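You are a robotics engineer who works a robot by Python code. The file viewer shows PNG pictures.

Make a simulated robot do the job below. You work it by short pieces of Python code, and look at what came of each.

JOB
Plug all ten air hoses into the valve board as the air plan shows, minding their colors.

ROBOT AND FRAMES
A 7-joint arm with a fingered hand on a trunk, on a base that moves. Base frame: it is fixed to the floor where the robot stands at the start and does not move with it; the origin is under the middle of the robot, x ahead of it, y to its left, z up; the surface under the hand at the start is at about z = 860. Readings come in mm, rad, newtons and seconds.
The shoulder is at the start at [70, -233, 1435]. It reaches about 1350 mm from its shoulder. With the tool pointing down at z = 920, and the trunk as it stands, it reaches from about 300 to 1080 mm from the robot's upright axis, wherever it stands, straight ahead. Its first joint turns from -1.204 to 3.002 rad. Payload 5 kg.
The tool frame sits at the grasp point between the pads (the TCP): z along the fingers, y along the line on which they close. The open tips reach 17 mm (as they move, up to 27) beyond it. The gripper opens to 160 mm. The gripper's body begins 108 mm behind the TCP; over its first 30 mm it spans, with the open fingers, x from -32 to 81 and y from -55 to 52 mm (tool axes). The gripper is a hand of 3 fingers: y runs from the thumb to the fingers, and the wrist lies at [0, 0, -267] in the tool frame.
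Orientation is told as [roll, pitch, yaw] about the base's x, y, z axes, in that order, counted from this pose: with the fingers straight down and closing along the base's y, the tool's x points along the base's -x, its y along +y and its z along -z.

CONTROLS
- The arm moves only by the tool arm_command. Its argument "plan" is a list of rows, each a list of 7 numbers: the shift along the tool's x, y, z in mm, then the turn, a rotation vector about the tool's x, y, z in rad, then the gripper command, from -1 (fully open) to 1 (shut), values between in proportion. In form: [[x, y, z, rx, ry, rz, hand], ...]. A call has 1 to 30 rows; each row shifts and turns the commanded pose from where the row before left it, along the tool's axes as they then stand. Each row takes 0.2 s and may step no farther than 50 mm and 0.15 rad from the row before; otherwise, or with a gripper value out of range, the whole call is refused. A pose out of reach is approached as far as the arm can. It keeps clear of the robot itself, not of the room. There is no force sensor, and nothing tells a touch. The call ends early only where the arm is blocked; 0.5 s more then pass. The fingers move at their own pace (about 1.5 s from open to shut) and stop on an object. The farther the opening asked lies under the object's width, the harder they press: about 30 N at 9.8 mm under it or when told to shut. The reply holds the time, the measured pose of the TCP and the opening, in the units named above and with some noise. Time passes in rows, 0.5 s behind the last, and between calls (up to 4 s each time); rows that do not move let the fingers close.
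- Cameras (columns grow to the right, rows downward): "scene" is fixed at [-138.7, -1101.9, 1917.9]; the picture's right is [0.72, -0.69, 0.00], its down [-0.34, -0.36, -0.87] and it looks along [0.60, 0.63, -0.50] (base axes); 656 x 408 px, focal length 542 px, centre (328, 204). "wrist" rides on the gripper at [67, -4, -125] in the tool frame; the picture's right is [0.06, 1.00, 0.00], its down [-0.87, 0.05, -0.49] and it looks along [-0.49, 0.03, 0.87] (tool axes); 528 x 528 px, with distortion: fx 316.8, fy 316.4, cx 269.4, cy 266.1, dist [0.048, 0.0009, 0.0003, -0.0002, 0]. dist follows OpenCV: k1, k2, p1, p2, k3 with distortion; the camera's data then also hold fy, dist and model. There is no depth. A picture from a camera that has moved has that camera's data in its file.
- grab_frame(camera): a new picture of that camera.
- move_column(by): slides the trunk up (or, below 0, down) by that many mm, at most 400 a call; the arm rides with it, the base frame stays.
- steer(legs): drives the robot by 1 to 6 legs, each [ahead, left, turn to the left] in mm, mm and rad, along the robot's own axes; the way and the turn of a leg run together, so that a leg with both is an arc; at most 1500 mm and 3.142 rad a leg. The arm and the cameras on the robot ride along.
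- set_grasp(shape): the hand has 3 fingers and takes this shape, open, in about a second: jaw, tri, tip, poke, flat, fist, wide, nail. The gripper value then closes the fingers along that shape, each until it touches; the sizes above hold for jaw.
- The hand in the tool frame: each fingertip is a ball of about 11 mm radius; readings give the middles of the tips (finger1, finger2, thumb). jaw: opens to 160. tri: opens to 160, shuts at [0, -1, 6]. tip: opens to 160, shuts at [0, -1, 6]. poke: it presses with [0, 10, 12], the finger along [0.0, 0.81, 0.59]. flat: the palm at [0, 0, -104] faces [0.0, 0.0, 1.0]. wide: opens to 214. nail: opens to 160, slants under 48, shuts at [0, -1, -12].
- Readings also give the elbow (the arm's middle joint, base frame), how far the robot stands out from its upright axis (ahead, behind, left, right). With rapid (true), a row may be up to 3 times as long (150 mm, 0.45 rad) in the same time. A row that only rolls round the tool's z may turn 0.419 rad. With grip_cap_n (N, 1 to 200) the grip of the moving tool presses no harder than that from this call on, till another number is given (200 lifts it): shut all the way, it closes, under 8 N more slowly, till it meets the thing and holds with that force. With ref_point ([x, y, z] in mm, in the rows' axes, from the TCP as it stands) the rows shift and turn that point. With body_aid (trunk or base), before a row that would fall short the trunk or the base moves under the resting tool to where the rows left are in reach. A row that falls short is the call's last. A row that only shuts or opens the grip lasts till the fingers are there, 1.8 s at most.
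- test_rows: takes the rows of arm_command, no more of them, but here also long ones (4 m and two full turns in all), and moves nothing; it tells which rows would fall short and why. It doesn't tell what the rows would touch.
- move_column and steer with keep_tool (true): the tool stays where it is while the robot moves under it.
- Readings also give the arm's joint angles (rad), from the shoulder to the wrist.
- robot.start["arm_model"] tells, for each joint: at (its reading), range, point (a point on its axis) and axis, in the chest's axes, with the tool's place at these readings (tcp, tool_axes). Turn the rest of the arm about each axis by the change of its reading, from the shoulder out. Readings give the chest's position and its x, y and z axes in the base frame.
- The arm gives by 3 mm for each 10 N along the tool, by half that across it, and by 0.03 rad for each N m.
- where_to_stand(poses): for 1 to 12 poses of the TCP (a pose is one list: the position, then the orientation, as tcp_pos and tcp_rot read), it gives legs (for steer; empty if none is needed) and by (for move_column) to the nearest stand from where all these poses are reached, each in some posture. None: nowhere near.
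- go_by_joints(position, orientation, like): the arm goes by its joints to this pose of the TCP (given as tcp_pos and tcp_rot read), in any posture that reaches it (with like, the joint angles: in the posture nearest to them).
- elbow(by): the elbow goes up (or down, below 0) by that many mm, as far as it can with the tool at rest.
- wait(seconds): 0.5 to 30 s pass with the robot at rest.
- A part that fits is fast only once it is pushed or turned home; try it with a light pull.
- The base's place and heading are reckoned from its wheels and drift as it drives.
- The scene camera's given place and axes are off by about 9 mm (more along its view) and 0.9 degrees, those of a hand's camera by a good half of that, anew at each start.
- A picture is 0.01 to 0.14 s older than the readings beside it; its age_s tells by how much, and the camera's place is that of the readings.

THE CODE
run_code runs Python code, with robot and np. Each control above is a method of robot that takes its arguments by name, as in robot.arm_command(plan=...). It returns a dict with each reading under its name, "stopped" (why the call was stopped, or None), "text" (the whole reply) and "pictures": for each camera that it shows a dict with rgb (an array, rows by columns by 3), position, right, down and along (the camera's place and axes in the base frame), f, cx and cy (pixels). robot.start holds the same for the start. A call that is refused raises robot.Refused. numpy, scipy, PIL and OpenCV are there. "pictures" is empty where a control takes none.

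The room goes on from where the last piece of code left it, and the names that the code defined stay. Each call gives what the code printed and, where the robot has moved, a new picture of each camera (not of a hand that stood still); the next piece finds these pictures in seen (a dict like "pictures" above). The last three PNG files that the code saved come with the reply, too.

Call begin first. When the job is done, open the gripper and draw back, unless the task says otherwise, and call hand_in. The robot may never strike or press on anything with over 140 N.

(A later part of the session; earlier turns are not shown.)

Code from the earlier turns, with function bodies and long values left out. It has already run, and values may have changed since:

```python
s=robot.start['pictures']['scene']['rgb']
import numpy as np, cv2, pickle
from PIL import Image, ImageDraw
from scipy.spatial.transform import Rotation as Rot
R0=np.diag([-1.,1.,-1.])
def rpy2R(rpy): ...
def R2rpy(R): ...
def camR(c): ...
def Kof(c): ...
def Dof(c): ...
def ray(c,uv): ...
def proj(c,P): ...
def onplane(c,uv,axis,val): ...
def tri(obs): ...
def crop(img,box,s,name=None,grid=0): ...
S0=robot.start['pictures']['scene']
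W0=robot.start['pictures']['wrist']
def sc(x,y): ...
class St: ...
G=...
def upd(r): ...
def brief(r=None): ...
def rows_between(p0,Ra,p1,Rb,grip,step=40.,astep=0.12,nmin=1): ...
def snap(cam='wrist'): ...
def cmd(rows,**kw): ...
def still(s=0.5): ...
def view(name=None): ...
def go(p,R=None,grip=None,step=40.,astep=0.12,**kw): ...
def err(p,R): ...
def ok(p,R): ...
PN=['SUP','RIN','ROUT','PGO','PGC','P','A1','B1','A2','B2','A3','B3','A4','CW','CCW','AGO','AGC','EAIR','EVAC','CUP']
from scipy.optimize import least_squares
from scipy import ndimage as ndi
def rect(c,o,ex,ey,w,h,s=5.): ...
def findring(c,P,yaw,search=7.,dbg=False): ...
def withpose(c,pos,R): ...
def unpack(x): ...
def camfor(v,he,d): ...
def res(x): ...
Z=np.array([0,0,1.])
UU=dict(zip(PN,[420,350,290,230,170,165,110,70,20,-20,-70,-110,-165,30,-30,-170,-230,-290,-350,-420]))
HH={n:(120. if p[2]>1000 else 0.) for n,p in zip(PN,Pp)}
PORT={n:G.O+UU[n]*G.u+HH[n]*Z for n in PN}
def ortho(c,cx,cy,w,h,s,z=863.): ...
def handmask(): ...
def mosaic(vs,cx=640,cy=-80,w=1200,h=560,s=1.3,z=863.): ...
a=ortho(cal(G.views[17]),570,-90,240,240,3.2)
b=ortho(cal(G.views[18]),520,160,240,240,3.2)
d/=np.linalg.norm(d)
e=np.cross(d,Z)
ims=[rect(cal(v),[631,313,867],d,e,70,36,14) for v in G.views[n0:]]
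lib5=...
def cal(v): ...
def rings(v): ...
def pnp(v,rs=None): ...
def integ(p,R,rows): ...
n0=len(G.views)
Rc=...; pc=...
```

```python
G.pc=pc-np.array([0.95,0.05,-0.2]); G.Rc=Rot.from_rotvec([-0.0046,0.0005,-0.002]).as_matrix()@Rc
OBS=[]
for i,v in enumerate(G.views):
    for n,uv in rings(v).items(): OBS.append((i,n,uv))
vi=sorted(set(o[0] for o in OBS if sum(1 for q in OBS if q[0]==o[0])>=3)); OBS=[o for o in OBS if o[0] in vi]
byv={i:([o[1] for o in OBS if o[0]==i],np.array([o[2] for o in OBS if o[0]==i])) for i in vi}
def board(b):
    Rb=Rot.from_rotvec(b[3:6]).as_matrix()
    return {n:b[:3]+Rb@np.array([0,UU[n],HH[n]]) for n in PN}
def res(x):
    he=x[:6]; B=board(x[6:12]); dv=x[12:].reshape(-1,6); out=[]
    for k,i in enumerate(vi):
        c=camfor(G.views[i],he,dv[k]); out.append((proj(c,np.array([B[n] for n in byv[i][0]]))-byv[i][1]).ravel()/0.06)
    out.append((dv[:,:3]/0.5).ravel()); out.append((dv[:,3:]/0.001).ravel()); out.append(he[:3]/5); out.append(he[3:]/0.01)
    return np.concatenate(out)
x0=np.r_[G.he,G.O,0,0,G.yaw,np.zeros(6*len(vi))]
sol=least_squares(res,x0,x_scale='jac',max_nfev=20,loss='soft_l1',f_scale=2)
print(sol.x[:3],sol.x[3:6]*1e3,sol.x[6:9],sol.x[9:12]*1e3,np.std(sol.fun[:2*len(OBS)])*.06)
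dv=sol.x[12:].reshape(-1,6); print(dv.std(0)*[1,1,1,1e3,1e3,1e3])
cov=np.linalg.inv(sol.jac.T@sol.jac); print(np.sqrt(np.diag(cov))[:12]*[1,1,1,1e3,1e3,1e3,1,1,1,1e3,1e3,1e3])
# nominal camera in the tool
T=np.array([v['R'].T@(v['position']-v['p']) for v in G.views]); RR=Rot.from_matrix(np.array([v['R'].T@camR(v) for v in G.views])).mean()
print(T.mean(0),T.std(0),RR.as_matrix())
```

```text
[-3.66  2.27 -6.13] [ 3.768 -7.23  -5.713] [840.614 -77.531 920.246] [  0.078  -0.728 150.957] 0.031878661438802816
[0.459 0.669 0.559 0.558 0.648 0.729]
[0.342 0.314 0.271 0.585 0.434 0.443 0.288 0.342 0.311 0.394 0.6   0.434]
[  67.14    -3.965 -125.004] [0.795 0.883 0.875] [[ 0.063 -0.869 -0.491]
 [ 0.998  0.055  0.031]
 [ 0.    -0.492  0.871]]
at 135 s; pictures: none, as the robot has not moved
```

```python
G.he=sol.x[:6].copy(); G.O=sol.x[6:9].copy(); G.yaw=yaw=0.150957
G.n=np.array([np.cos(yaw),np.sin(yaw),0]); G.u=np.array([-np.sin(yaw),np.cos(yaw),0])
PORT={n:G.O+UU[n]*G.u+HH[n]*Z for n in PN}
Rn=RR.as_matrix(); G.Tc=np.array([67.1,-4.,-125.])+Rn@G.he[:3]; G.Rcam=Rn@Rot.from_rotvec(G.he[3:]).as_matrix()
TC=withpose({k:W0[k] for k in ['f','fy','cx','cy','dist']},G.Tc,G.Rcam); print(G.Tc)
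lib6 = r'''
def toR(R):
    R=np.array(R,float); return rpy2R(R) if R.shape==(3,) else R
def cmd(rows,**kw):
    for i in range(0,len(rows),30):
        r=upd(robot.arm_command(plan=rows[i:i+30],**kw))
        G.grip=rows[i:i+30][-1][6]
        if r['stopped']:
            print('STOPPED',r['stopped'],r['text'][:300]); G.pc=G.p.copy(); G.Rc=G.R.copy(); raise RuntimeError('stopped')
        G.pc,G.Rc=integ(G.pc,G.Rc,rows[i:i+30])
    return r
def plan(p,R=None,grip=None,step=40.,astep=0.12,nmin=1):
    R=G.Rc if R is None else toR(R)
    return rows_between(G.pc,G.Rc,np.array(p,float),R,G.grip if grip is None else grip,step,astep,nmin)
def go(p,R=None,grip=None,step=40.,astep=0.12,check=False,**kw):
    if check and not ok(p,R): raise RuntimeError('out of reach')
    r=cmd(plan(p,R,grip,step,astep),**kw)
    return r
def ok(p,R=None,verbose=True):
    t=robot.test_rows(plan=plan(p,R,None,60.,.2)[:30]); g='every row is in reach' in t['text']
    if not g and verbose: print(t['text'])
    return g
def lag(): return (G.p-G.pc).round(1),(Rot.from_matrix(G.R@G.Rc.T).as_rotvec()*1e3).round(0)
def gv(w): return float(np.clip(1-w/80.,-1,1))
def grip(w,n=2,**kw): return cmd([[0,0,0,0,0,0,gv(w)]]*n,**kw)
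def view(name=None):
    c=snap(); c['p']=G.p.copy(); c['R']=G.R.copy(); c['pc']=G.pc.copy(); c['Rc']=G.Rc.copy(); c['tips']=np.array(G.r['fingertips']); c['q']=G.r['joint angles']; c['name']=name
    G.views.append(c); return c
'''
open('lib6.py','w').write(lib6); exec(lib6)
go([640,-150,1150],[0,0,0],check=True)
pt=np.array([600,-420,1230.]); dr=pt+np.array([0,0,70])-S0['position']; dr/=np.linalg.norm(dr)
zt=-(Z-dr*(dr@Z)); zt/=np.linalg.norm(zt); yt=dr; xt=np.cross(yt,zt); Rside=np.stack([xt,yt,zt],1); print(R2rpy(Rside))
go(pt,Rside,grip=gv(16),check=True); still(1); brief(); print(lag(),G.r['elbow'])
s=snap('scene'); uv=proj(S0,pt); b=(int(uv[0])-60,int(uv[1])-150,int(uv[0])+60,int(uv[1])+20)
crop(s['rgb'],b,6,'a.png')
```

```text
[  67.909   -7.716 -131.455]
[-0.551  0.    -0.825]
would fall short: row 5 (row 5: joint 3, 5 at its end (1 is at the shoulder); short by 11.0 mm and 0.035 rad; the last pose is in reach with the trunk moved by 50.0 mm; with body_aid the robot looks for a place from which the rows are in reach)
fingertips at the last pose, as now bent (base frame): [[644.0, -359.0, 1179.0], [665.0, -381.0, 1179.0], [541.0, -475.0, 1275.0]]
Traceback (most recent call last):
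  File "code16", line 40, in <module>
    go(pt,Rside,grip=gv(16),check=True); still(1); brief(); print(lag(),G.r['elbow'])
    ~~^^^^^^^^^^^^^^^^^^^^^^^^^^^^^^^^^
RuntimeError: out of reach
at 136 s; pictures: scene, wrist
```

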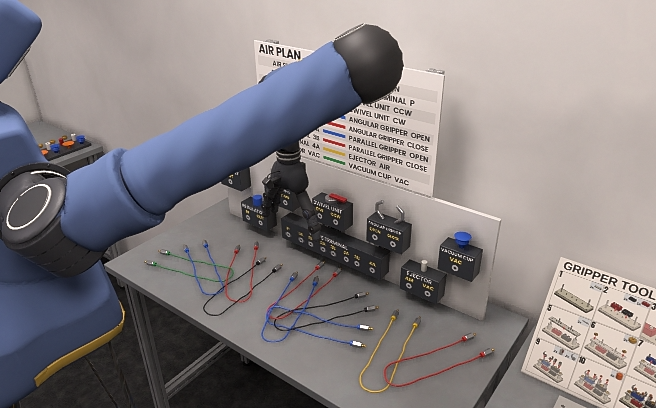

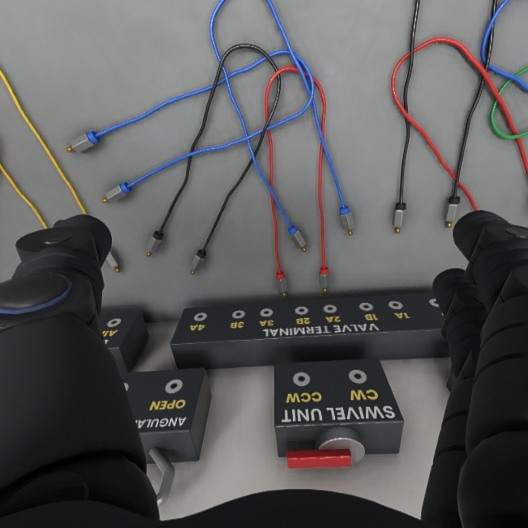

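```python
pt=np.array([620,-230,1400.]); dr=pt-S0['position']; az=np.arctan2(dr[1],dr[0]); print(az)
ims=[]; SV=[]
for psi in [0,0.38]:
    go(pt,[-0.0,0,az-np.pi/2+psi],grip=gv(15),check=True); still(1); brief(); print(lag(),G.r['elbow'])
    s=snap('scene'); uv=proj(S0,pt); b=(int(uv[0])-45,int(uv[1])-100,int(uv[0])+45,int(uv[1])+20); SV.append((s,G.pc.copy(),G.Rc.copy(),b))
    im=crop(s['rgb'],b,8); d=ImageDraw.Draw(im)
    for t_ in G.r['fingertips']:
        q=(proj(S0,G.pc+G.Rc@np.array(t_))-b[:2]+.5)*8; d.ellipse([q[0]-3,q[1]-3,q[0]+3,q[1]+3],fill=(255,0,0))
    ims.append(np.array(im))
Image.fromarray(np.hstack(ims)).save('a.png')
```

```text
0.8547092574346329
t 139.4 pos [619.5, -231.5, 1399.9] rot [0.004, 0.001, -0.715] w 15.7 stop None q [2.482, 0.723, -2.037, 2.065, -1.426, 0.654, 1.944]
(array([-0.5, -1.5, -0.1]), array([ 4., -2.,  1.])) [355.5, -579.5, 1768.9]
t 141.7 pos [620.1, -230.0, 1399.6] rot [-0.003, 0.003, -0.336] w 14.5 stop None q [2.581, 0.672, -2.187, 2.07, -1.3, 0.695, 1.583]
(array([ 0.1, -0. , -0.4]), array([-2.,  4.,  0.])) [331.5, -560.0, 1807.6]
at 142 s; pictures: scene, wrist, a.png
```

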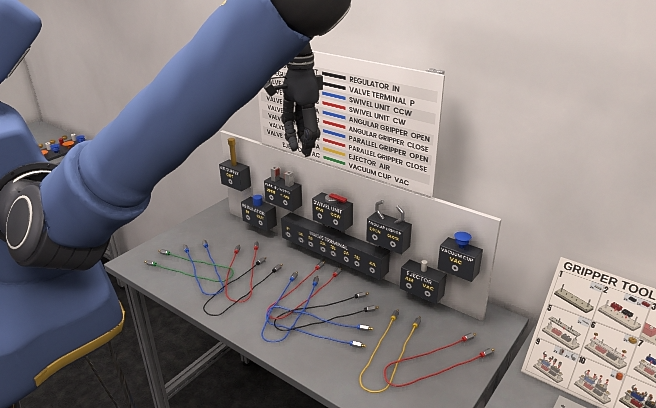

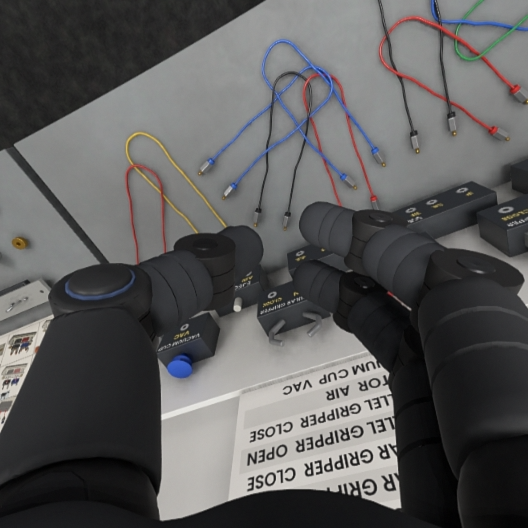

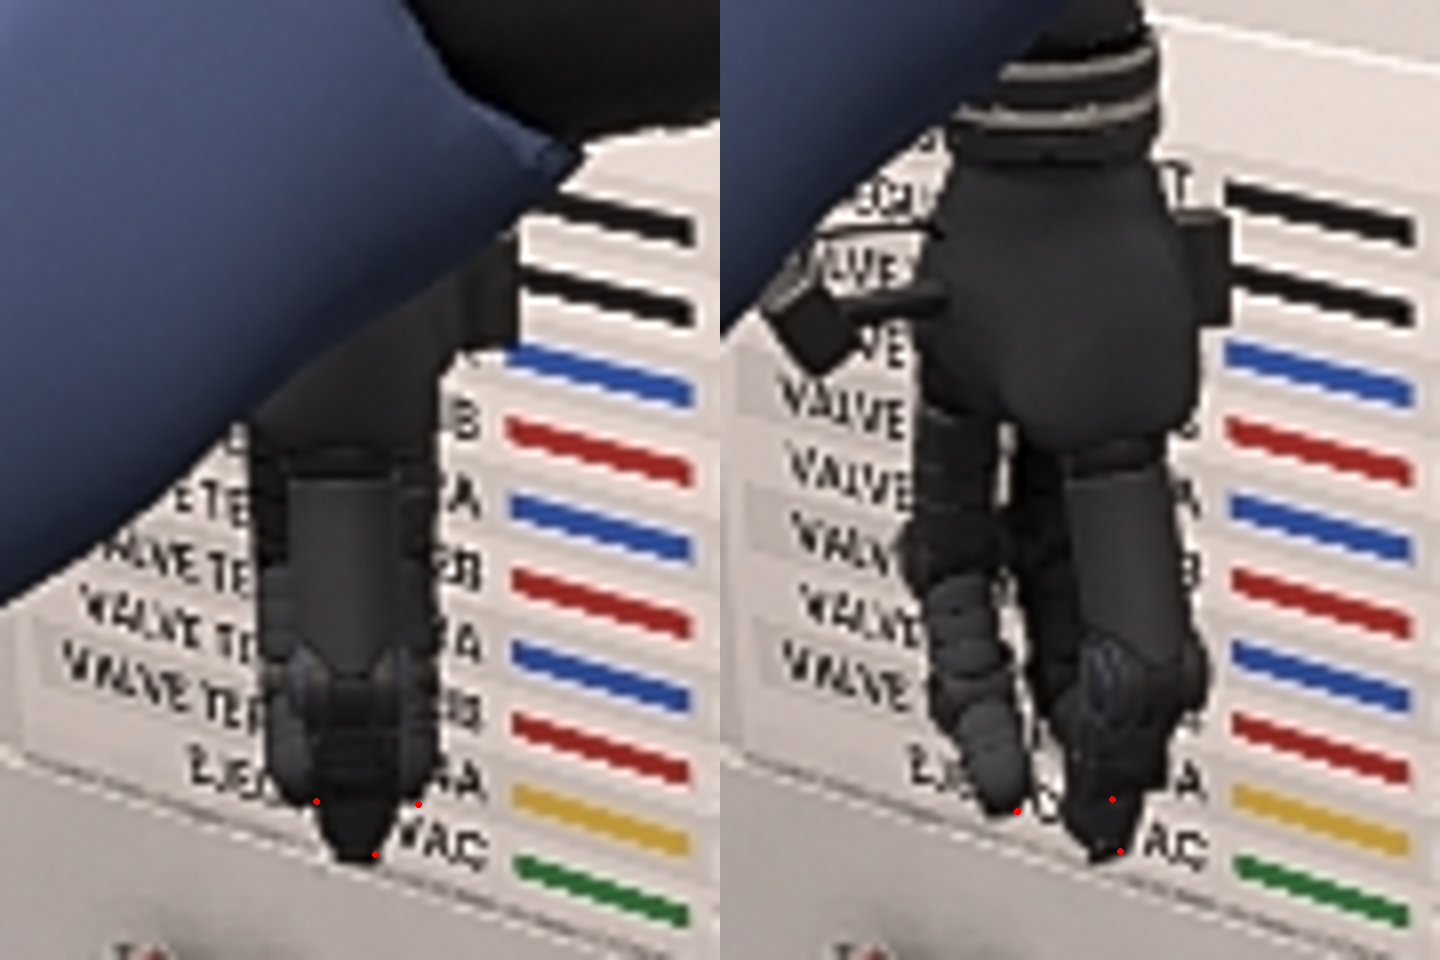

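```python
lib7 = r'''
DIM=dict(lp=12.,rp=3.,lb=24.,ap=7.5,lc=7.,rc=6.5)
def frame(az,el=0.,ro=0.):
    return Rot.from_euler('xyz',[ro,-el,az]).as_matrix()   # columns: axis, left, up
def plug_sdf(Q,D):
    a=Q[...,0]; r=np.hypot(Q[...,1],Q[...,2])
    pin=np.hypot(r,a-np.clip(a,-2,D['lp']-D['rp']))-D['rp']
    h=np.max([np.abs(Q[...,2]*np.cos(k*np.pi/3)+Q[...,1]*np.sin(k*np.pi/3)) for k in range(3)],0)-D['ap']
    body=np.maximum(h,np.maximum(a,-D['lb']-a))
    col=np.maximum(r-D['rc'],np.maximum(a+D['lb']-1,-D['lb']-D['lc']-a))
    hose=np.maximum(r-2.6,np.maximum(a+D['lb'],-60-a))
    return np.minimum(np.minimum(pin,body),np.minimum(col,hose))
def plug_pts(e,D):
    # e: eye in the plug frame. gives points, tangents, weights, part
    P=[];T=[];W=[];K=[]
    def add(p,t,w,k): P.append(p);T.append(t);W.append(w);K.append(k)
    R=D['ap']/np.cos(np.pi/6); V=[np.array([0,R*np.cos(k*np.pi/3),R*np.sin(k*np.pi/3)]) for k in range(7)]; X=np.array([1.,0,0])
    for k in range(6):
        for f in np.linspace(.1,.9,8): add(V[k]-X*D['lb']*f,X,.6,0)
        for a in (0,-D['lb']):
            for f in (.2,.4,.6,.8): add(V[k]*(1-f)+V[k+1]*f+X*a,V[k+1]-V[k],.8,1)
    ph=np.arctan2(e[2],e[1]); de=np.hypot(e[1],e[2])
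    cir=lambda r,t: np.array([0,r*np.cos(t),r*np.sin(t)])
    for s in (-1,1):
        t=ph+s*np.arccos(D['rc']/de)
        for f in (.2,.4,.6,.8): add(cir(D['rc'],t)-X*(D['lb']+D['lc']*f),X,1,2)
        t=ph+s*np.arccos(D['rp']/de)
        for f in np.linspace(.15,.9,5): add(cir(D['rp'],t)+X*f*(D['lp']-D['rp']),X,1.5,3)
    for t in np.linspace(0,2*np.pi,28,endpoint=False):
        add(cir(D['rc'],t)-X*(D['lb']+D['lc']),cir(1,t+np.pi/2),1. if (np.cos(t-ph)<0)==(e[0]<-D['lb']-D['lc']) else 0.,4)
    c=X*(D['lp']-D['rp']); v=e-c; v/=np.linalg.norm(v); b1=X-v*(v@X); b1/=np.linalg.norm(b1); b2=np.cross(v,b1)
    for t in np.linspace(-1.4,1.4,11): add(c+D['rp']*(b1*np.cos(t)+b2*np.sin(t)),-b1*np.sin(t)+b2*np.cos(t),1.5,5)
    return np.array(P),np.array(T),np.array(W),np.array(K)
def visible(P,e,D):
    d=e-P; d/=np.linalg.norm(d,axis=1,keepdims=True); ts=np.r_[np.arange(.6,6,.6),np.arange(6,45,1.5)]
    return plug_sdf(P[:,None]+d[:,None]*ts[None,:,None],D).min(1)>-0.12
def capsule_hidden(Pw,eye,caps):
    hid=np.zeros(len(Pw),bool); ts=np.linspace(0.01,.9,60)
    Q=Pw[:,None]+(eye-Pw)[:,None]*ts[None,:,None]
    for a,b,r in caps:
        ab=b-a; t=np.clip(((Q-a)@ab)/(ab@ab),0,1); hid|=(np.linalg.norm(Q-a-t[...,None]*ab,axis=2)<r).any(1)
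    return hid
def feat(rgb):
    f=np.sqrt(rgb.astype(np.float32)+4)*16; y=f.mean(2)
    return np.stack([y*.7,(f[...,0]-f[...,2])*1.0,(f[...,1]-(f[...,0]+f[...,2])/2)*1.0],2)
def samp(F,uv):
    return np.stack([ndi.map_coordinates(F[...,k],[uv[...,1],uv[...,0]],order=1,mode='nearest') for k in range(3)],-1)
def edges_for(c,o,Rp,D,rng,caps=None):
    e=Rp.T@(c['position']-o); P,T,W,K=plug_pts(e,D); m=visible(P,e,D)&(W>0)
    Pw=o+P@Rp.T
    if caps: m&=~capsule_hidden(Pw,c['position'],caps)
    uv=proj(c,Pw); t=proj(c,Pw+.01*T@Rp.T)-uv; t/=np.linalg.norm(t,axis=1,keepdims=True)+1e-12; n=np.c_[-t[:,1],t[:,0]]
    m&=(uv>3).all(1)&(uv<np.array(c['rgb'].shape[1::-1])-4).all(1)
    if 'F' not in c: c['F']=feat(c['rgb'])
    s=np.arange(-rng-1,rng+1.01,.25); S=0
    for k in (-1,0,1): S=S+samp(c['F'],uv[:,None]+n[:,None]*s[None,:,None]+k*.8*t[:,None])/3
    g=np.linalg.norm(S[:,8:]-S[:,:-8],axis=2); s=s[4:-4]
    j=(g*np.exp(-.5*(s/(rng*.9))**2)).argmax(1); ii=np.arange(len(j)); gm=g[ii,j]
    w=np.clip(g-.7*gm[:,None],0,None)*(np.abs(s[None]-s[j][:,None])<1.3); off=(w*s).sum(1)/(w.sum(1)+1e-9)
    wt=W*np.clip((gm-4)/18,0,1)*m
    return uv+n*off[:,None],n,wt,uv,m
def fitplug(cs,x0,sig,D=None,caps=None,rngs=(4,3,2,1.5,1.5),xprior=None,extra=None):
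    # x: shoulder point (3), azimuth, elevation, roll
    D=D or DIM; x=np.array(x0,float); xp=x.copy() if xprior is None else np.array(xprior,float); sig=np.array(sig,float)
    for rng in rngs:
        E=[edges_for(c,x[:3],frame(*x[3:]),D,rng,caps) for c in cs]
        def f(y):
            Rp=frame(*y[3:]); out=[]
            for c,(q,n,wt,_,_) in zip(cs,E):
                P=plug_pts(Rp.T@(c['position']-y[:3]),D)[0]
                out.append((((proj(c,y[:3]+P@Rp.T)-q)*n).sum(1)*wt)[wt>0]/0.5)
            return np.concatenate(out)
        for it in range(3):
            r=f(x); J=np.stack([(f(x+np.eye(6)[k]*1e-4)-r)/1e-4 for k in range(6)],1)
            w=1/(1+(r/(rng/1.2))**2); H=J.T@(J*w[:,None])/3+np.diag(1/sig**2); g=J.T@(w*r)/3+(x-xp)/sig**2
            if extra is not None:
                r2=extra(x); J2=np.stack([(extra(x+np.eye(6)[k]*1e-4)-r2)/1e-4 for k in range(6)],1); H=H+J2.T@J2; g=g+J2.T@r2
            x=x-np.linalg.solve(H,g)
    r=f(x); score=float(np.sum(np.exp(-.5*(r/1.2)**2)))
    return x,dict(score=round(score,1),n=len(r),med=round(float(np.median(np.abs(r)))*.5,2),sd=np.sqrt(np.diag(np.linalg.inv(H))))
def overlay(c,x,D=None,caps=None,half=50,s=5,pts=()):
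    D=D or DIM; Rp=frame(*x[3:]); q,n,wt,uv,m=edges_for(c,x[:3],Rp,D,1.5,caps)
    m0=proj(c,x[:3]-10*Rp[:,0]); b=(int(m0[0])-half,int(m0[1])-half,int(m0[0])+half,int(m0[1])+half)
    im=Image.fromarray((255*(c['rgb']/255.)**.7).astype(np.uint8)).crop(b).resize((2*half*s,2*half*s),Image.BICUBIC); d=ImageDraw.Draw(im)
    for p in (uv[m]-b[:2]+.5)*s: d.ellipse([p[0]-1,p[1]-1,p[0]+1,p[1]+1],fill=(0,255,255))
    for P in pts:
        p=(proj(c,P)-b[:2]+.5)*s; d.ellipse([p[0]-3,p[1]-3,p[0]+3,p[1]+3],fill=(255,0,255))
    return np.rot90(np.array(im),2)
'''
open('lib7.py','w').write(lib7); exec(lib7)
cs=[cal(G.views[i]) for i in (21,22,23)]
az=np.arctan2(40,15)
x0=np.r_[np.array([631,313,867.7])+7.5*np.array([np.cos(az),np.sin(az),0]),az,0,0]
ims=[]
for c in cs:
    x,info=fitplug([c],x0,[5,5,.01,.2,.001,.001],rngs=(6,5,4,3,2,1.5)); print(x,info); ims.append(overlay(c,x))
Image.fromarray(np.hstack(ims)).save('a.png')
a=rect(cal(G.views[8]),G.O+70*Z,-G.u,-Z,300,240,3); b=rect(cal(G.views[11]),G.O+70*Z-330*G.u,-G.u,-Z,300,240,3)
im=Image.fromarray(np.hstack([a,b])); d=ImageDraw.Draw(im)
for h in range(-40,190,10):
    Y=(190-h)*3; d.line([0,Y,1800,Y] if h%50==0 else [890,Y,910,Y],fill=(0,255,0)); d.text((912,Y-10),str(h),fill=(255,255,0))
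im.save('b.png')
```

```text
[634.273 318.483 867.7     1.232   0.      0.   ] {'score': 66.1, 'n': 78, 'med': 0.19, 'sd': array([0.126, 0.106, 0.01 , 0.008, 0.001, 0.001])}
[634.61  320.245 867.7     1.231   0.     -0.   ] {'score': 55.5, 'n': 71, 'med': 0.23, 'sd': array([0.115, 0.096, 0.01 , 0.007, 0.001, 0.001])}
[634.195 320.224 867.7     1.225   0.     -0.   ] {'score': 49.0, 'n': 68, 'med': 0.35, 'sd': array([0.117, 0.112, 0.01 , 0.006, 0.001, 0.001])}
at 142 s; pictures: a.png, b.png
```

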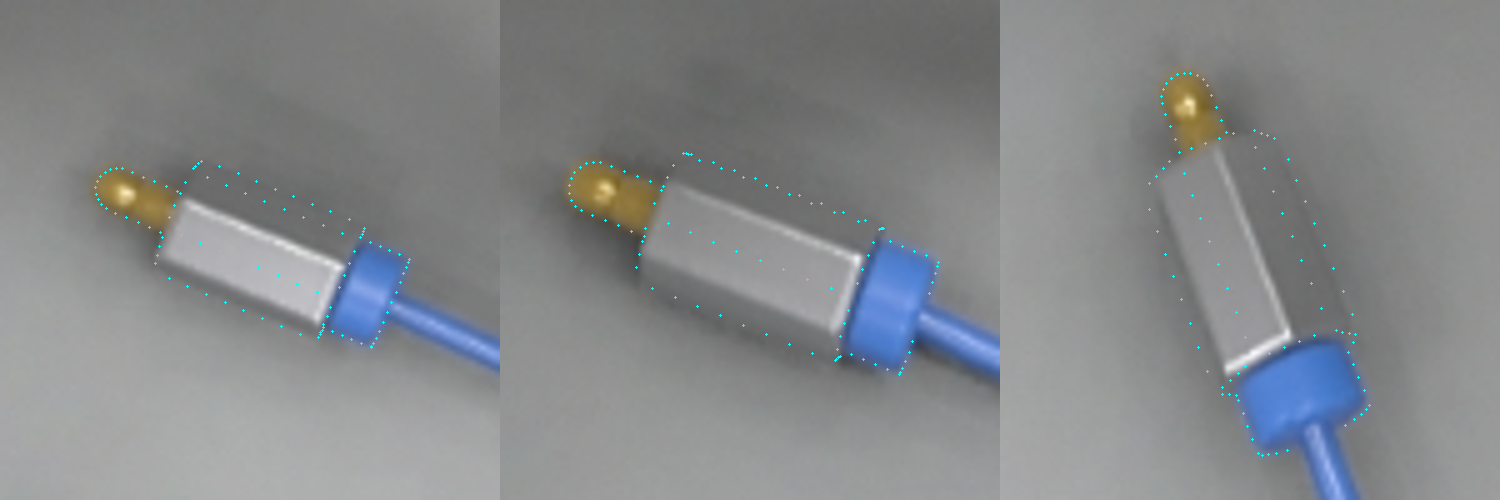

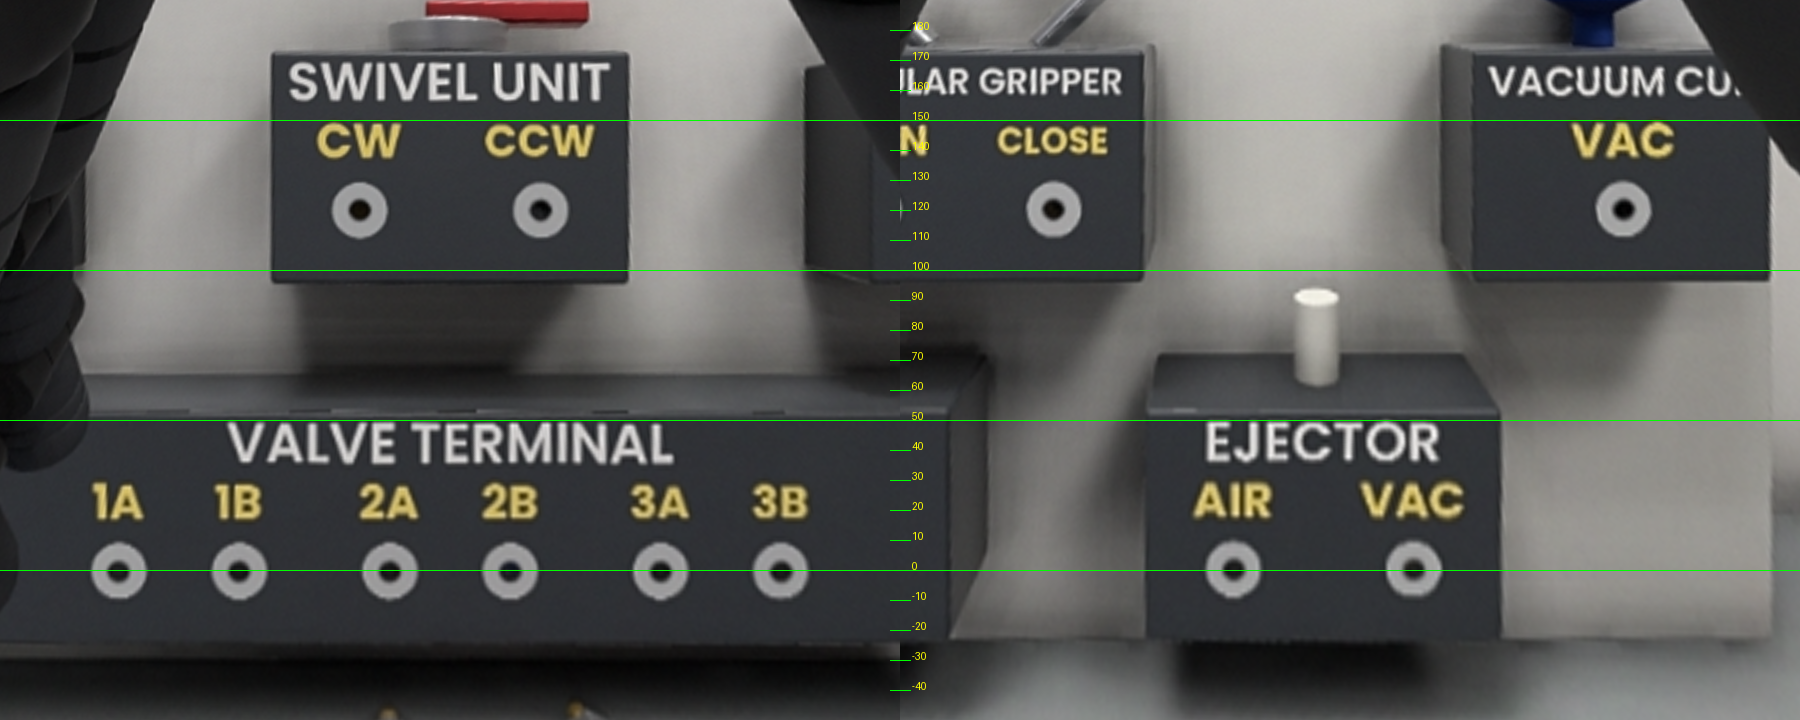

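```python
ims=[]
for c in cs:
    best=None
    for ro in (0,.26,.52,.79):
        x,info=fitplug([c],[634.4,319.6,867.7,1.23,0,ro],[5,5,.01,.2,.001,.2],rngs=(4,3,2,1.5))
        if best is None or info['score']>best[1]['score']: best=(x,info)
    print(best); ims.append(overlay(c,best[0]))
ims2=[]
for c in cs:
    best=None
    for ro in (0,.26,.52,.79):
        x,info=fitplug([c],[570.5,341,867.7,1.23,0,ro],[5,5,.01,.2,.001,.2],rngs=(8,6,4,3,2,1.5))
        if best is None or info['score']>best[1]['score']: best=(x,info)
    print(best); ims2.append(overlay(c,best[0]))
Image.fromarray(np.vstack([np.hstack(ims),np.hstack(ims2)])).save('a.png')
```

```text
(array([634.324, 318.454, 867.7  ,   1.231,   0.   ,   0.547]), {'score': 82.0, 'n': 94, 'med': 0.15, 'sd': array([0.123, 0.105, 0.01 , 0.008, 0.001, 0.036])})
(array([634.64 , 320.227, 867.7  ,   1.232,   0.   ,   0.531]), {'score': 72.1, 'n': 86, 'med': 0.15, 'sd': array([0.118, 0.096, 0.01 , 0.007, 0.001, 0.032])})
(array([634.306, 320.222, 867.7  ,   1.227,   0.   ,   0.557]), {'score': 70.2, 'n': 94, 'med': 0.37, 'sd': array([0.117, 0.109, 0.01 , 0.006, 0.001, 0.032])})
(array([572.188, 340.615, 867.7  ,   1.273,   0.   ,  -0.44 ]), {'score': 85.1, 'n': 101, 'med': 0.24, 'sd': array([0.104, 0.098, 0.01 , 0.007, 0.001, 0.03 ])})
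(array([572.614, 342.474, 867.7  ,   1.274,   0.   ,  -0.495]), {'score': 71.0, 'n': 94, 'med': 0.34, 'sd': array([0.074, 0.074, 0.01 , 0.004, 0.001, 0.02 ])})
(array([572.179, 342.506, 867.7  ,   1.265,   0.   ,  -0.433]), {'score': 72.4, 'n': 97, 'med': 0.31, 'sd': array([0.094, 0.103, 0.01 , 0.005, 0.001, 0.027])})
at 142 s; pictures: a.png
```

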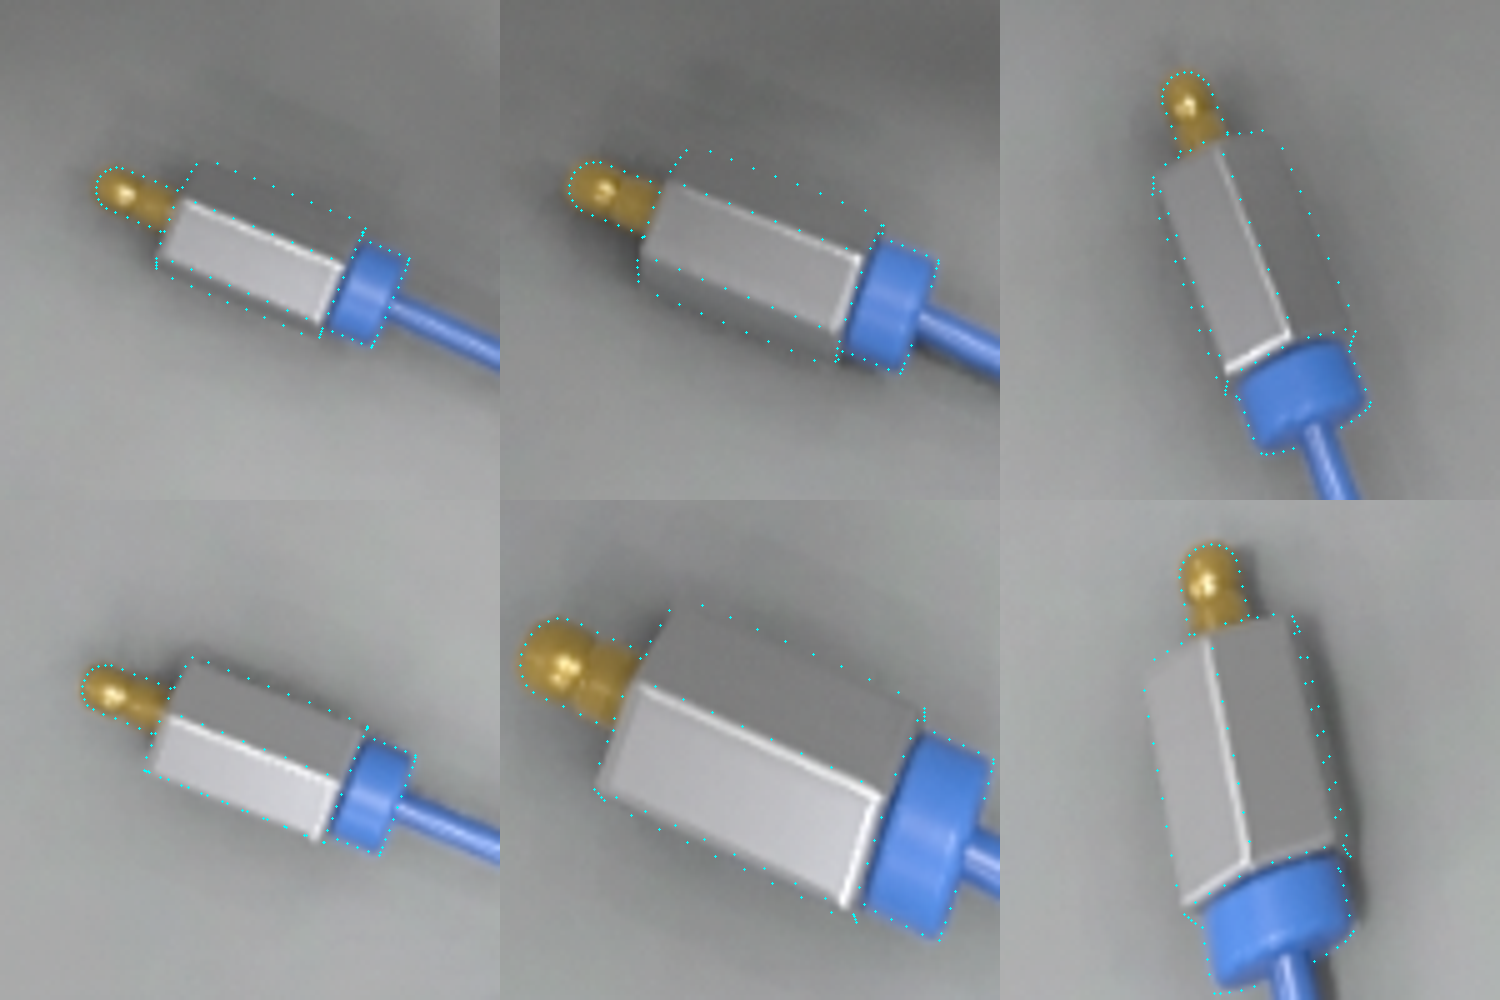

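```python
items=[]
for c in cs:
    for x0 in ([634.4,319.6,867.7,1.23,0,.52],[572.3,342,867.7,1.27,0,.52]):
        x,info=fitplug([c],x0,[5,5,.01,.2,.001,.1]); items.append([c,x])
keys=list(DIM); D=dict(DIM)
for it in range(4):
    E=[edges_for(c,x[:3],frame(*x[3:]),D,1.5) for c,x in items]
    def f(y):
        DD=dict(zip(keys,y[:6])); out=[]
        for k,((c,x),(q,n,wt,_,_)) in enumerate(zip(items,E)):
            xx=x.copy(); xx[[0,1,3,5]]=y[6+4*k:10+4*k]; Rp=frame(*xx[3:])
            P=plug_pts(Rp.T@(c['position']-xx[:3]),DD)[0]
            out.append((((proj(c,xx[:3]+P@Rp.T)-q)*n).sum(1)*wt)[wt>0]/.4)
        return np.concatenate(out)
    s_=least_squares(f,np.r_[[D[k] for k in keys],np.concatenate([x[[0,1,3,5]] for c,x in items])],loss='cauchy',max_nfev=6)
    D=dict(zip(keys,s_.x[:6]))
    for k,(c,x) in enumerate(items): x[[0,1,3,5]]=s_.x[6+4*k:10+4*k]
    print({k:round(v,2) for k,v in D.items()})
for c,x in items: print(x)
Image.fromarray(np.hstack([overlay(c,x,D) for c,x in items[1::2]])).save('a.png')
# plug height from views with well known poses
cs2=[pnp(G.views[i])[0] for i in (3,7,8,17,18,31,34)]
for x0 in ([728,28,867.7,0.13,0,.52],[716,97,867.7,0.18,0,.52],[738,-38,867.7,.35,0,.52]):
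    x,info=fitplug(cs2,x0,[5,5,.5,.2,.001,.001],D,rngs=(6,5,4,3)); x,info=fitplug(cs2,x,[5,5,3,.2,.1,.1],D); print(x,info)
```

```text
{'lp': np.float64(12.23), 'rp': np.float64(2.7), 'lb': np.float64(23.99), 'ap': np.float64(7.09), 'lc': np.float64(6.66), 'rc': np.float64(6.32)}
{'lp': np.float64(12.23), 'rp': np.float64(2.65), 'lb': np.float64(24.03), 'ap': np.float64(6.95), 'lc': np.float64(6.65), 'rc': np.float64(6.31)}
{'lp': np.float64(12.21), 'rp': np.float64(2.65), 'lb': np.float64(24.05), 'ap': np.float64(6.88), 'lc': np.float64(6.66), 'rc': np.float64(6.31)}
{'lp': np.float64(12.19), 'rp': np.float64(2.65), 'lb': np.float64(24.06), 'ap': np.float64(6.83), 'lc': np.float64(6.66), 'rc': np.float64(6.31)}
[634.215 318.359 867.7     1.232   0.      0.551]
[572.107 340.559 867.7     1.274   0.      0.587]
[634.585 320.155 867.7     1.231   0.      0.561]
[572.502 342.407 867.7     1.274   0.      0.55 ]
[634.215 320.174 867.7     1.226   0.      0.558]
[572.212 342.452 867.7     1.268   0.      0.595]
[726.698  27.358 867.656   0.161   0.001   0.522] {'score': 560.8, 'n': 638, 'med': 0.2, 'sd': array([0.076, 0.054, 0.118, 0.003, 0.005, 0.023])}
[713.853  94.046 867.762   0.183  -0.033   0.541] {'score': 456.3, 'n': 504, 'med': 0.19, 'sd': array([0.086, 0.075, 0.144, 0.003, 0.005, 0.025])}
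[735.203 -39.504 867.619   0.413   0.001   0.557] {'score': 580.2, 'n': 661, 'med': 0.21, 'sd': array([0.081, 0.047, 0.124, 0.003, 0.005, 0.019])}
at 142 s; pictures: a.png
```

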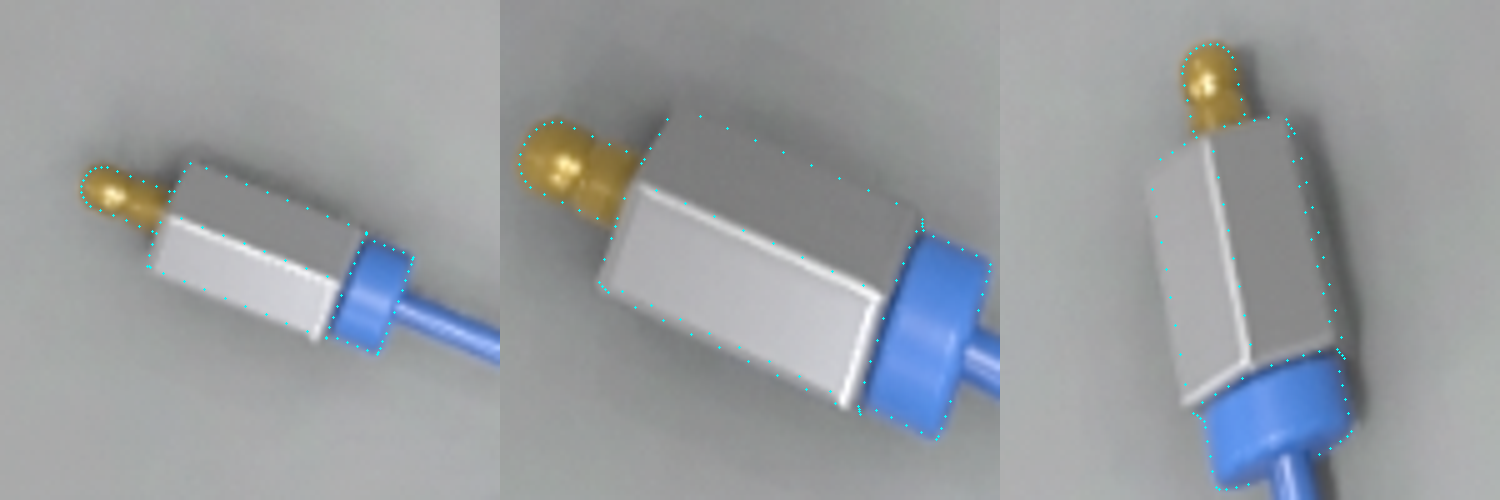

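```python
DIM.update(lp=12.2,rp=2.65,lb=24.,ap=6.9,lc=6.7,rc=6.3)
lib8 = r'''
ZP=867.7; ZT=860.2
MID=np.array([-7.5,-0.7,5.5])
def graspR(Rp,t,mode,psi=0.43):
    A,Lf,Up=Rp.T; z=A*np.sin(t)-Up*np.cos(t); g=A*np.cos(t)+Up*np.sin(t)
    Wd=np.stack([g,Lf,z],1) if mode==1 else np.stack([-g,-Lf,z],1)
    Tl=np.stack([[-np.cos(psi),-np.sin(psi),0],[-np.sin(psi),np.cos(psi),0],[0,0,1]],1)
    return Wd@Tl.T
def grasppose(x,a=-20.,t=0.,mode=1,h=4.5,psi=0.43,b=0.):
    Rp=frame(x[3]); R=graspR(Rp,t,mode,psi)
    return x[:3]+Rp@np.array([a,b,h])-R@MID,R
def cmdcam(v):
    # camera by the commanded pose
    return withpose(v,v['pc']+v['Rc']@G.Tc,v['Rc']@G.Rcam)
def toolcam(v): return withpose(v,G.Tc,G.Rcam)
def bestcam(v):
    a=cal(v); b=cmdcam(v); 
    return withpose(v,(a['position']+b['position'])/2,camR(a))
def fingercaps(tips,p=np.zeros(3),R=np.eye(3)):
    caps=[]
    for k,t in enumerate(np.array(tips,float)):
        s=-1 if k==2 else 1; b=t+np.array([0,s*17,-20.]); c=t+np.array([0,s*36,-52.])
        caps+=[(p+R@t,p+R@b,12.),(p+R@b,p+R@c,14.)]
    return caps
def tableplug(v,xy,az,c=None,caps=None,wide=True):
    c=c or bestcam(v); best=None
    for da in ((0,-.15,.15) if wide else (0,)):
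        x,info=fitplug([c],[xy[0],xy[1],ZP,az+da,0,.54],[6,6,.01,.25,.001,.05],caps=caps,rngs=(7,5,4,3,2,1.5) if wide else (4,3,2,1.5))
        if best is None or info['score']>best[1]['score']: best=(x,info)
    return best[0],best[1],c
'''
open('lib8.py','w').write(lib8); exec(lib8)
c=pnp(G.views[15])[0]
x,info,_=tableplug(G.views[15],(820,-375),0.30,c); print(x,info)
go([700,-330,1100],[0,0,0.1],grip=gv(60),check=True)
p,R=grasppose(x); print(p,R2rpy(R))
go(p+[0,0,45]-25*frame(x[3])[:,0],R,check=True); still(); v=view(); print(lag())
x,info,c=tableplug(v,x[:2],x[3]); print(x,info)
Image.fromarray(overlay(c,x)).save('a.png'); XY1=x
```

```text
[ 820.049 -375.281  867.7      0.346    0.       0.559] {'score': 86.7, 'n': 98, 'med': 0.15, 'sd': array([0.221, 0.171, 0.01 , 0.01 , 0.001, 0.044])}
[ 795.391 -386.818  877.7  ] [0.    0.    0.776]
(array([ 1. , -0.9, -0.5]), array([-1., -1.,  5.]))
[ 819.227 -374.721  867.7      0.348    0.       0.562] {'score': 80.0, 'n': 92, 'med': 0.2, 'sd': array([0.137, 0.112, 0.01 , 0.006, 0.001, 0.041])}
at 146 s; pictures: scene, wrist, a.png
```

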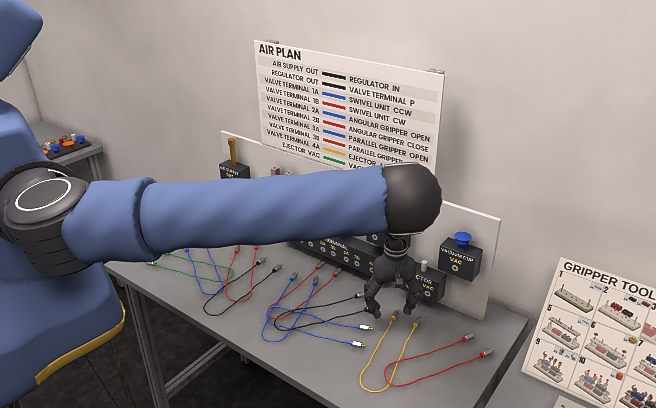

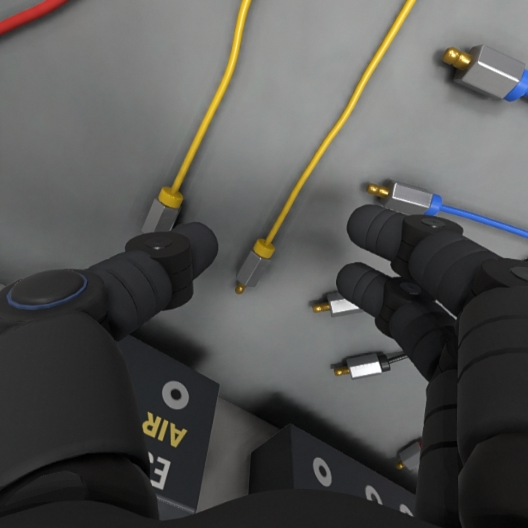

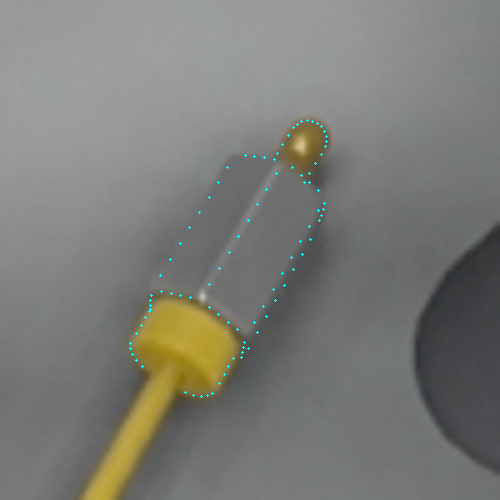

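```python
x=XY1; p,R=grasppose(x,a=-19)
go(p+[0,0,25],R,grip=gv(25)); grip(25); go(p,R,step=8); still(); print(lag(),G.r['width'],G.r['fingertips']); v1=view()
ims=[]
def cz(v,b=(190,140,370,320),s=3): return np.rot90(np.array(crop((255*(v['rgb']/255.)**.7).astype(np.uint8),b,s)),2)
ims.append(cz(v1))
for w in (16,11,6):
    grip(w,3,grip_cap_n=12); print(w,lag(),G.r['width'],G.r['fingertips']); v=view(); ims.append(cz(v))
Image.fromarray(np.vstack([np.hstack(ims[:2]),np.hstack(ims[2:])])).save('a.png')
```

```text
(array([ 0.4, -0. ,  1.3]), array([-2., -4.,  6.])) 24.7 [[15.6, 23.5, 7.1], [-15.4, 22.8, 5.7], [-0.3, -25.4, 5.2]]
16 (array([1.7, 0.9, 0.9]), array([-1., -2.,  6.])) 11.8 [[14.9, 16.1, 5.8], [-14.7, 16.2, 5.9], [-0.4, -15.4, 4.4]]
11 (array([1.5, 0.9, 1. ]), array([-1.,  1.,  5.])) 11.6 [[14.9, 15.3, 6.5], [-14.7, 16.2, 5.9], [-0.4, -15.4, 4.4]]
6 (array([1.6, 0.6, 0.7]), array([0., 1., 4.])) 9.6 [[14.8, 13.6, 4.6], [-14.6, 14.8, 6.2], [0.7, -13.9, 3.8]]
at 153 s; pictures: scene, wrist, a.png
```

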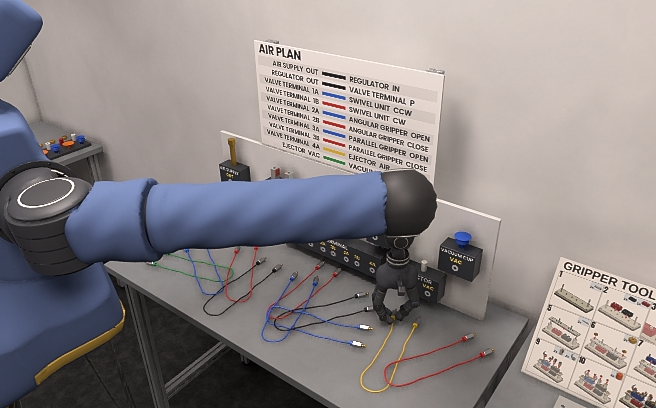

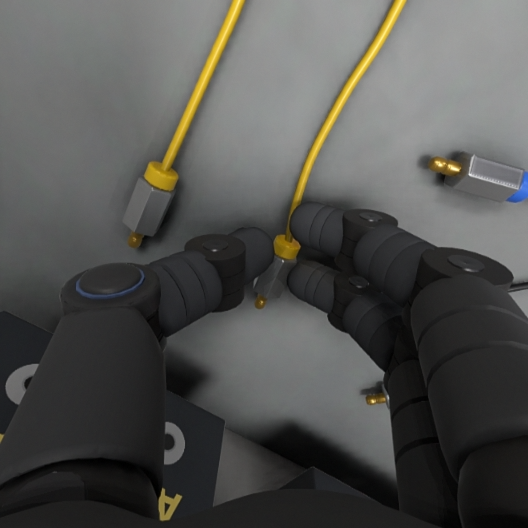

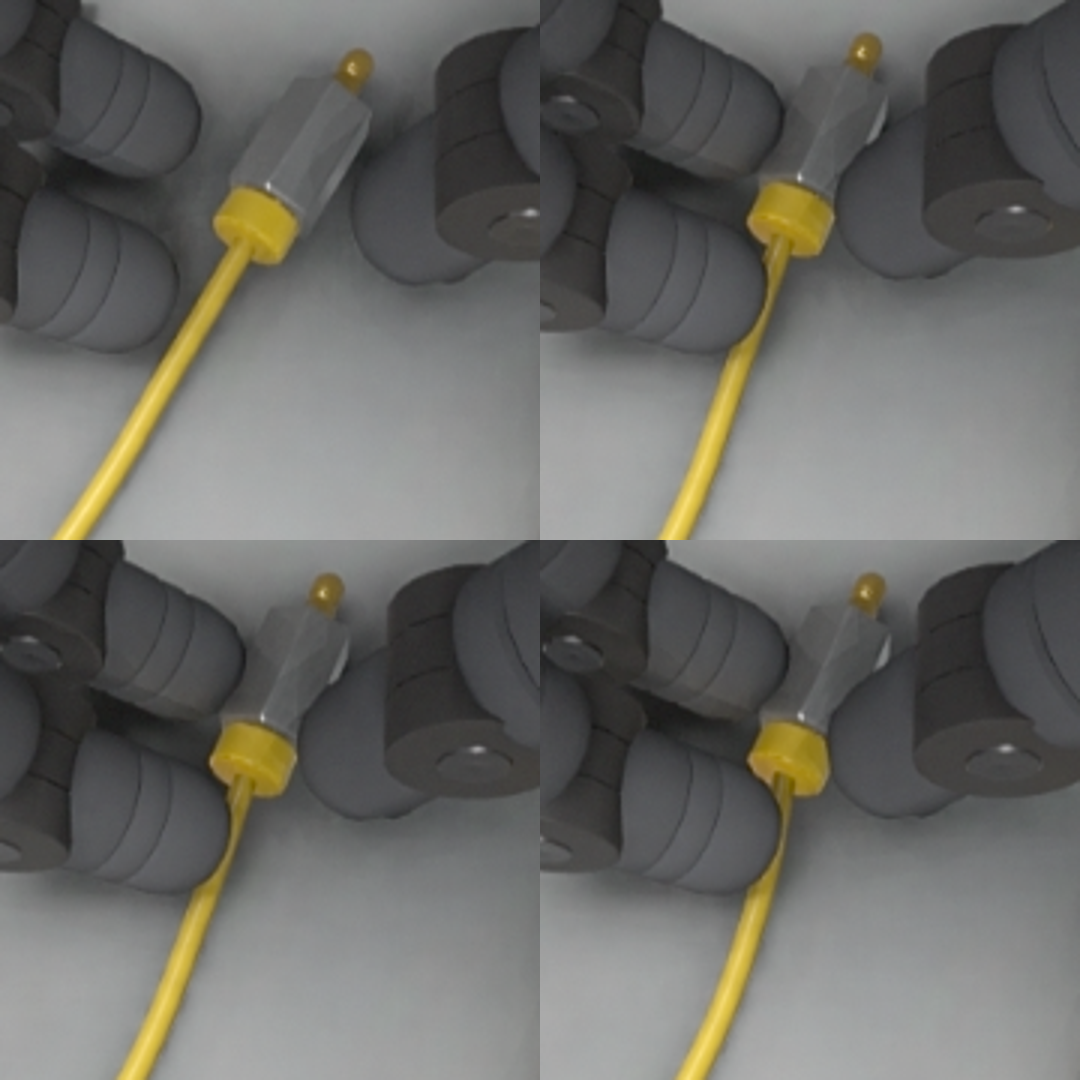

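```python
lib9 = r'''
# plug pose in the hand frame H (the tool frame turned so that x is forward, z up when the fingers point down)
def handcam(v): return withpose(v,R0@G.Tc,R0@G.Rcam)
def handcaps(v): return fingercaps(v['tips'],np.zeros(3),R0)
def w2h(x,p,R):
    M=R0@R.T; Rp=M@frame(*x[3:]); e=Rot.from_matrix(Rp).as_euler('xyz')
    return np.r_[M@(x[:3]-p),e[2],-e[1],e[0]]
def h2w(x,p,R):
    M=R@R0; Rp=M@frame(*x[3:]); e=Rot.from_matrix(Rp).as_euler('xyz')
    return np.r_[p+M@x[:3],e[2],-e[1],e[0]]
def tipsin(xh,tips):
    return (np.array(tips)@R0-xh[:3])@frame(xh[3],xh[4],0)
def circles(im,c,x,tips,half=50,s=5):
    im=Image.fromarray(np.ascontiguousarray(np.rot90(im,2))); d=ImageDraw.Draw(im)
    m0=proj(c,x[:3]-10*frame(*x[3:])[:,0]); b=np.array([int(m0[0])-half,int(m0[1])-half])
    for t in tips:
        v=t-c['position']; v/=np.linalg.norm(v); b1=np.cross(v,[1,0,0.]); b1/=np.linalg.norm(b1); b2=np.cross(v,b1)
        for a in np.linspace(0,6.28,30):
            p=(proj(c,t+11*(b1*np.cos(a)+b2*np.sin(a)))-b+.5)*s; d.ellipse([p[0]-1,p[1]-1,p[0]+1,p[1]+1],fill=(255,0,255))
    return np.rot90(np.array(im),2)
'''
open('lib9.py','w').write(lib9); exec(lib9)
v=G.views[-1]; c=bestcam(v); caps=fingercaps(v['tips'],v['pc'],v['Rc'])
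x,info,c=tableplug(v,XY1[:2],XY1[3]+.2,caps=caps); print(x,info)
pt=c['position']-camR(c)@G.Rcam.T@G.Tc; Rt=camR(c)@G.Rcam.T
xh=w2h(x,pt,Rt); print(xh); print(tipsin(xh,v['tips']))
hc=handcam(v); ims=[circles(overlay(hc,xh,caps=handcaps(v)),hc,xh,v['tips']@R0)]
go(G.pc+[0,0,8],step=4); go(G.pc+[-10,0,42],step=10); still(); v=view(); print(G.r['width'],G.r['fingertips'])
hc=handcam(v); xh2,info=fitplug([hc],xh,[2,2,1,.1,.2,.2],caps=handcaps(v)); print(xh2,info); print(tipsin(xh2,v['tips']))
ims.append(circles(overlay(hc,xh2,caps=handcaps(v)),hc,xh2,v['tips']@R0))
Image.fromarray(np.hstack(ims)).save('a.png')
```

```text
[ 819.458 -373.692  867.7      0.801    0.       0.556] {'score': 38.4, 'n': 46, 'med': 0.15, 'sd': array([0.141, 0.145, 0.01 , 0.008, 0.001, 0.044])}
[25.343 -8.07  -9.984  0.017  0.002  0.558]
[[-39.756  22.353   5.459]
 [-10.343  23.05    3.804]
 [-26.127  -5.384   6.233]]
5.6 [[14.2, 14.4, 6.6], [-15.3, 12.3, 5.9], [-0.3, -15.1, 5.4]]
[25.923 -8.822 -9.929  0.015  0.088  0.541] {'score': 16.4, 'n': 20, 'med': 0.23, 'sd': array([0.952, 0.478, 0.98 , 0.021, 0.143, 0.069])}
[[-39.321  23.826   6.811]
 [ -9.908  21.28    4.919]
 [-25.217  -5.89    6.771]]
at 156 s; pictures: scene, wrist, a.png
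```

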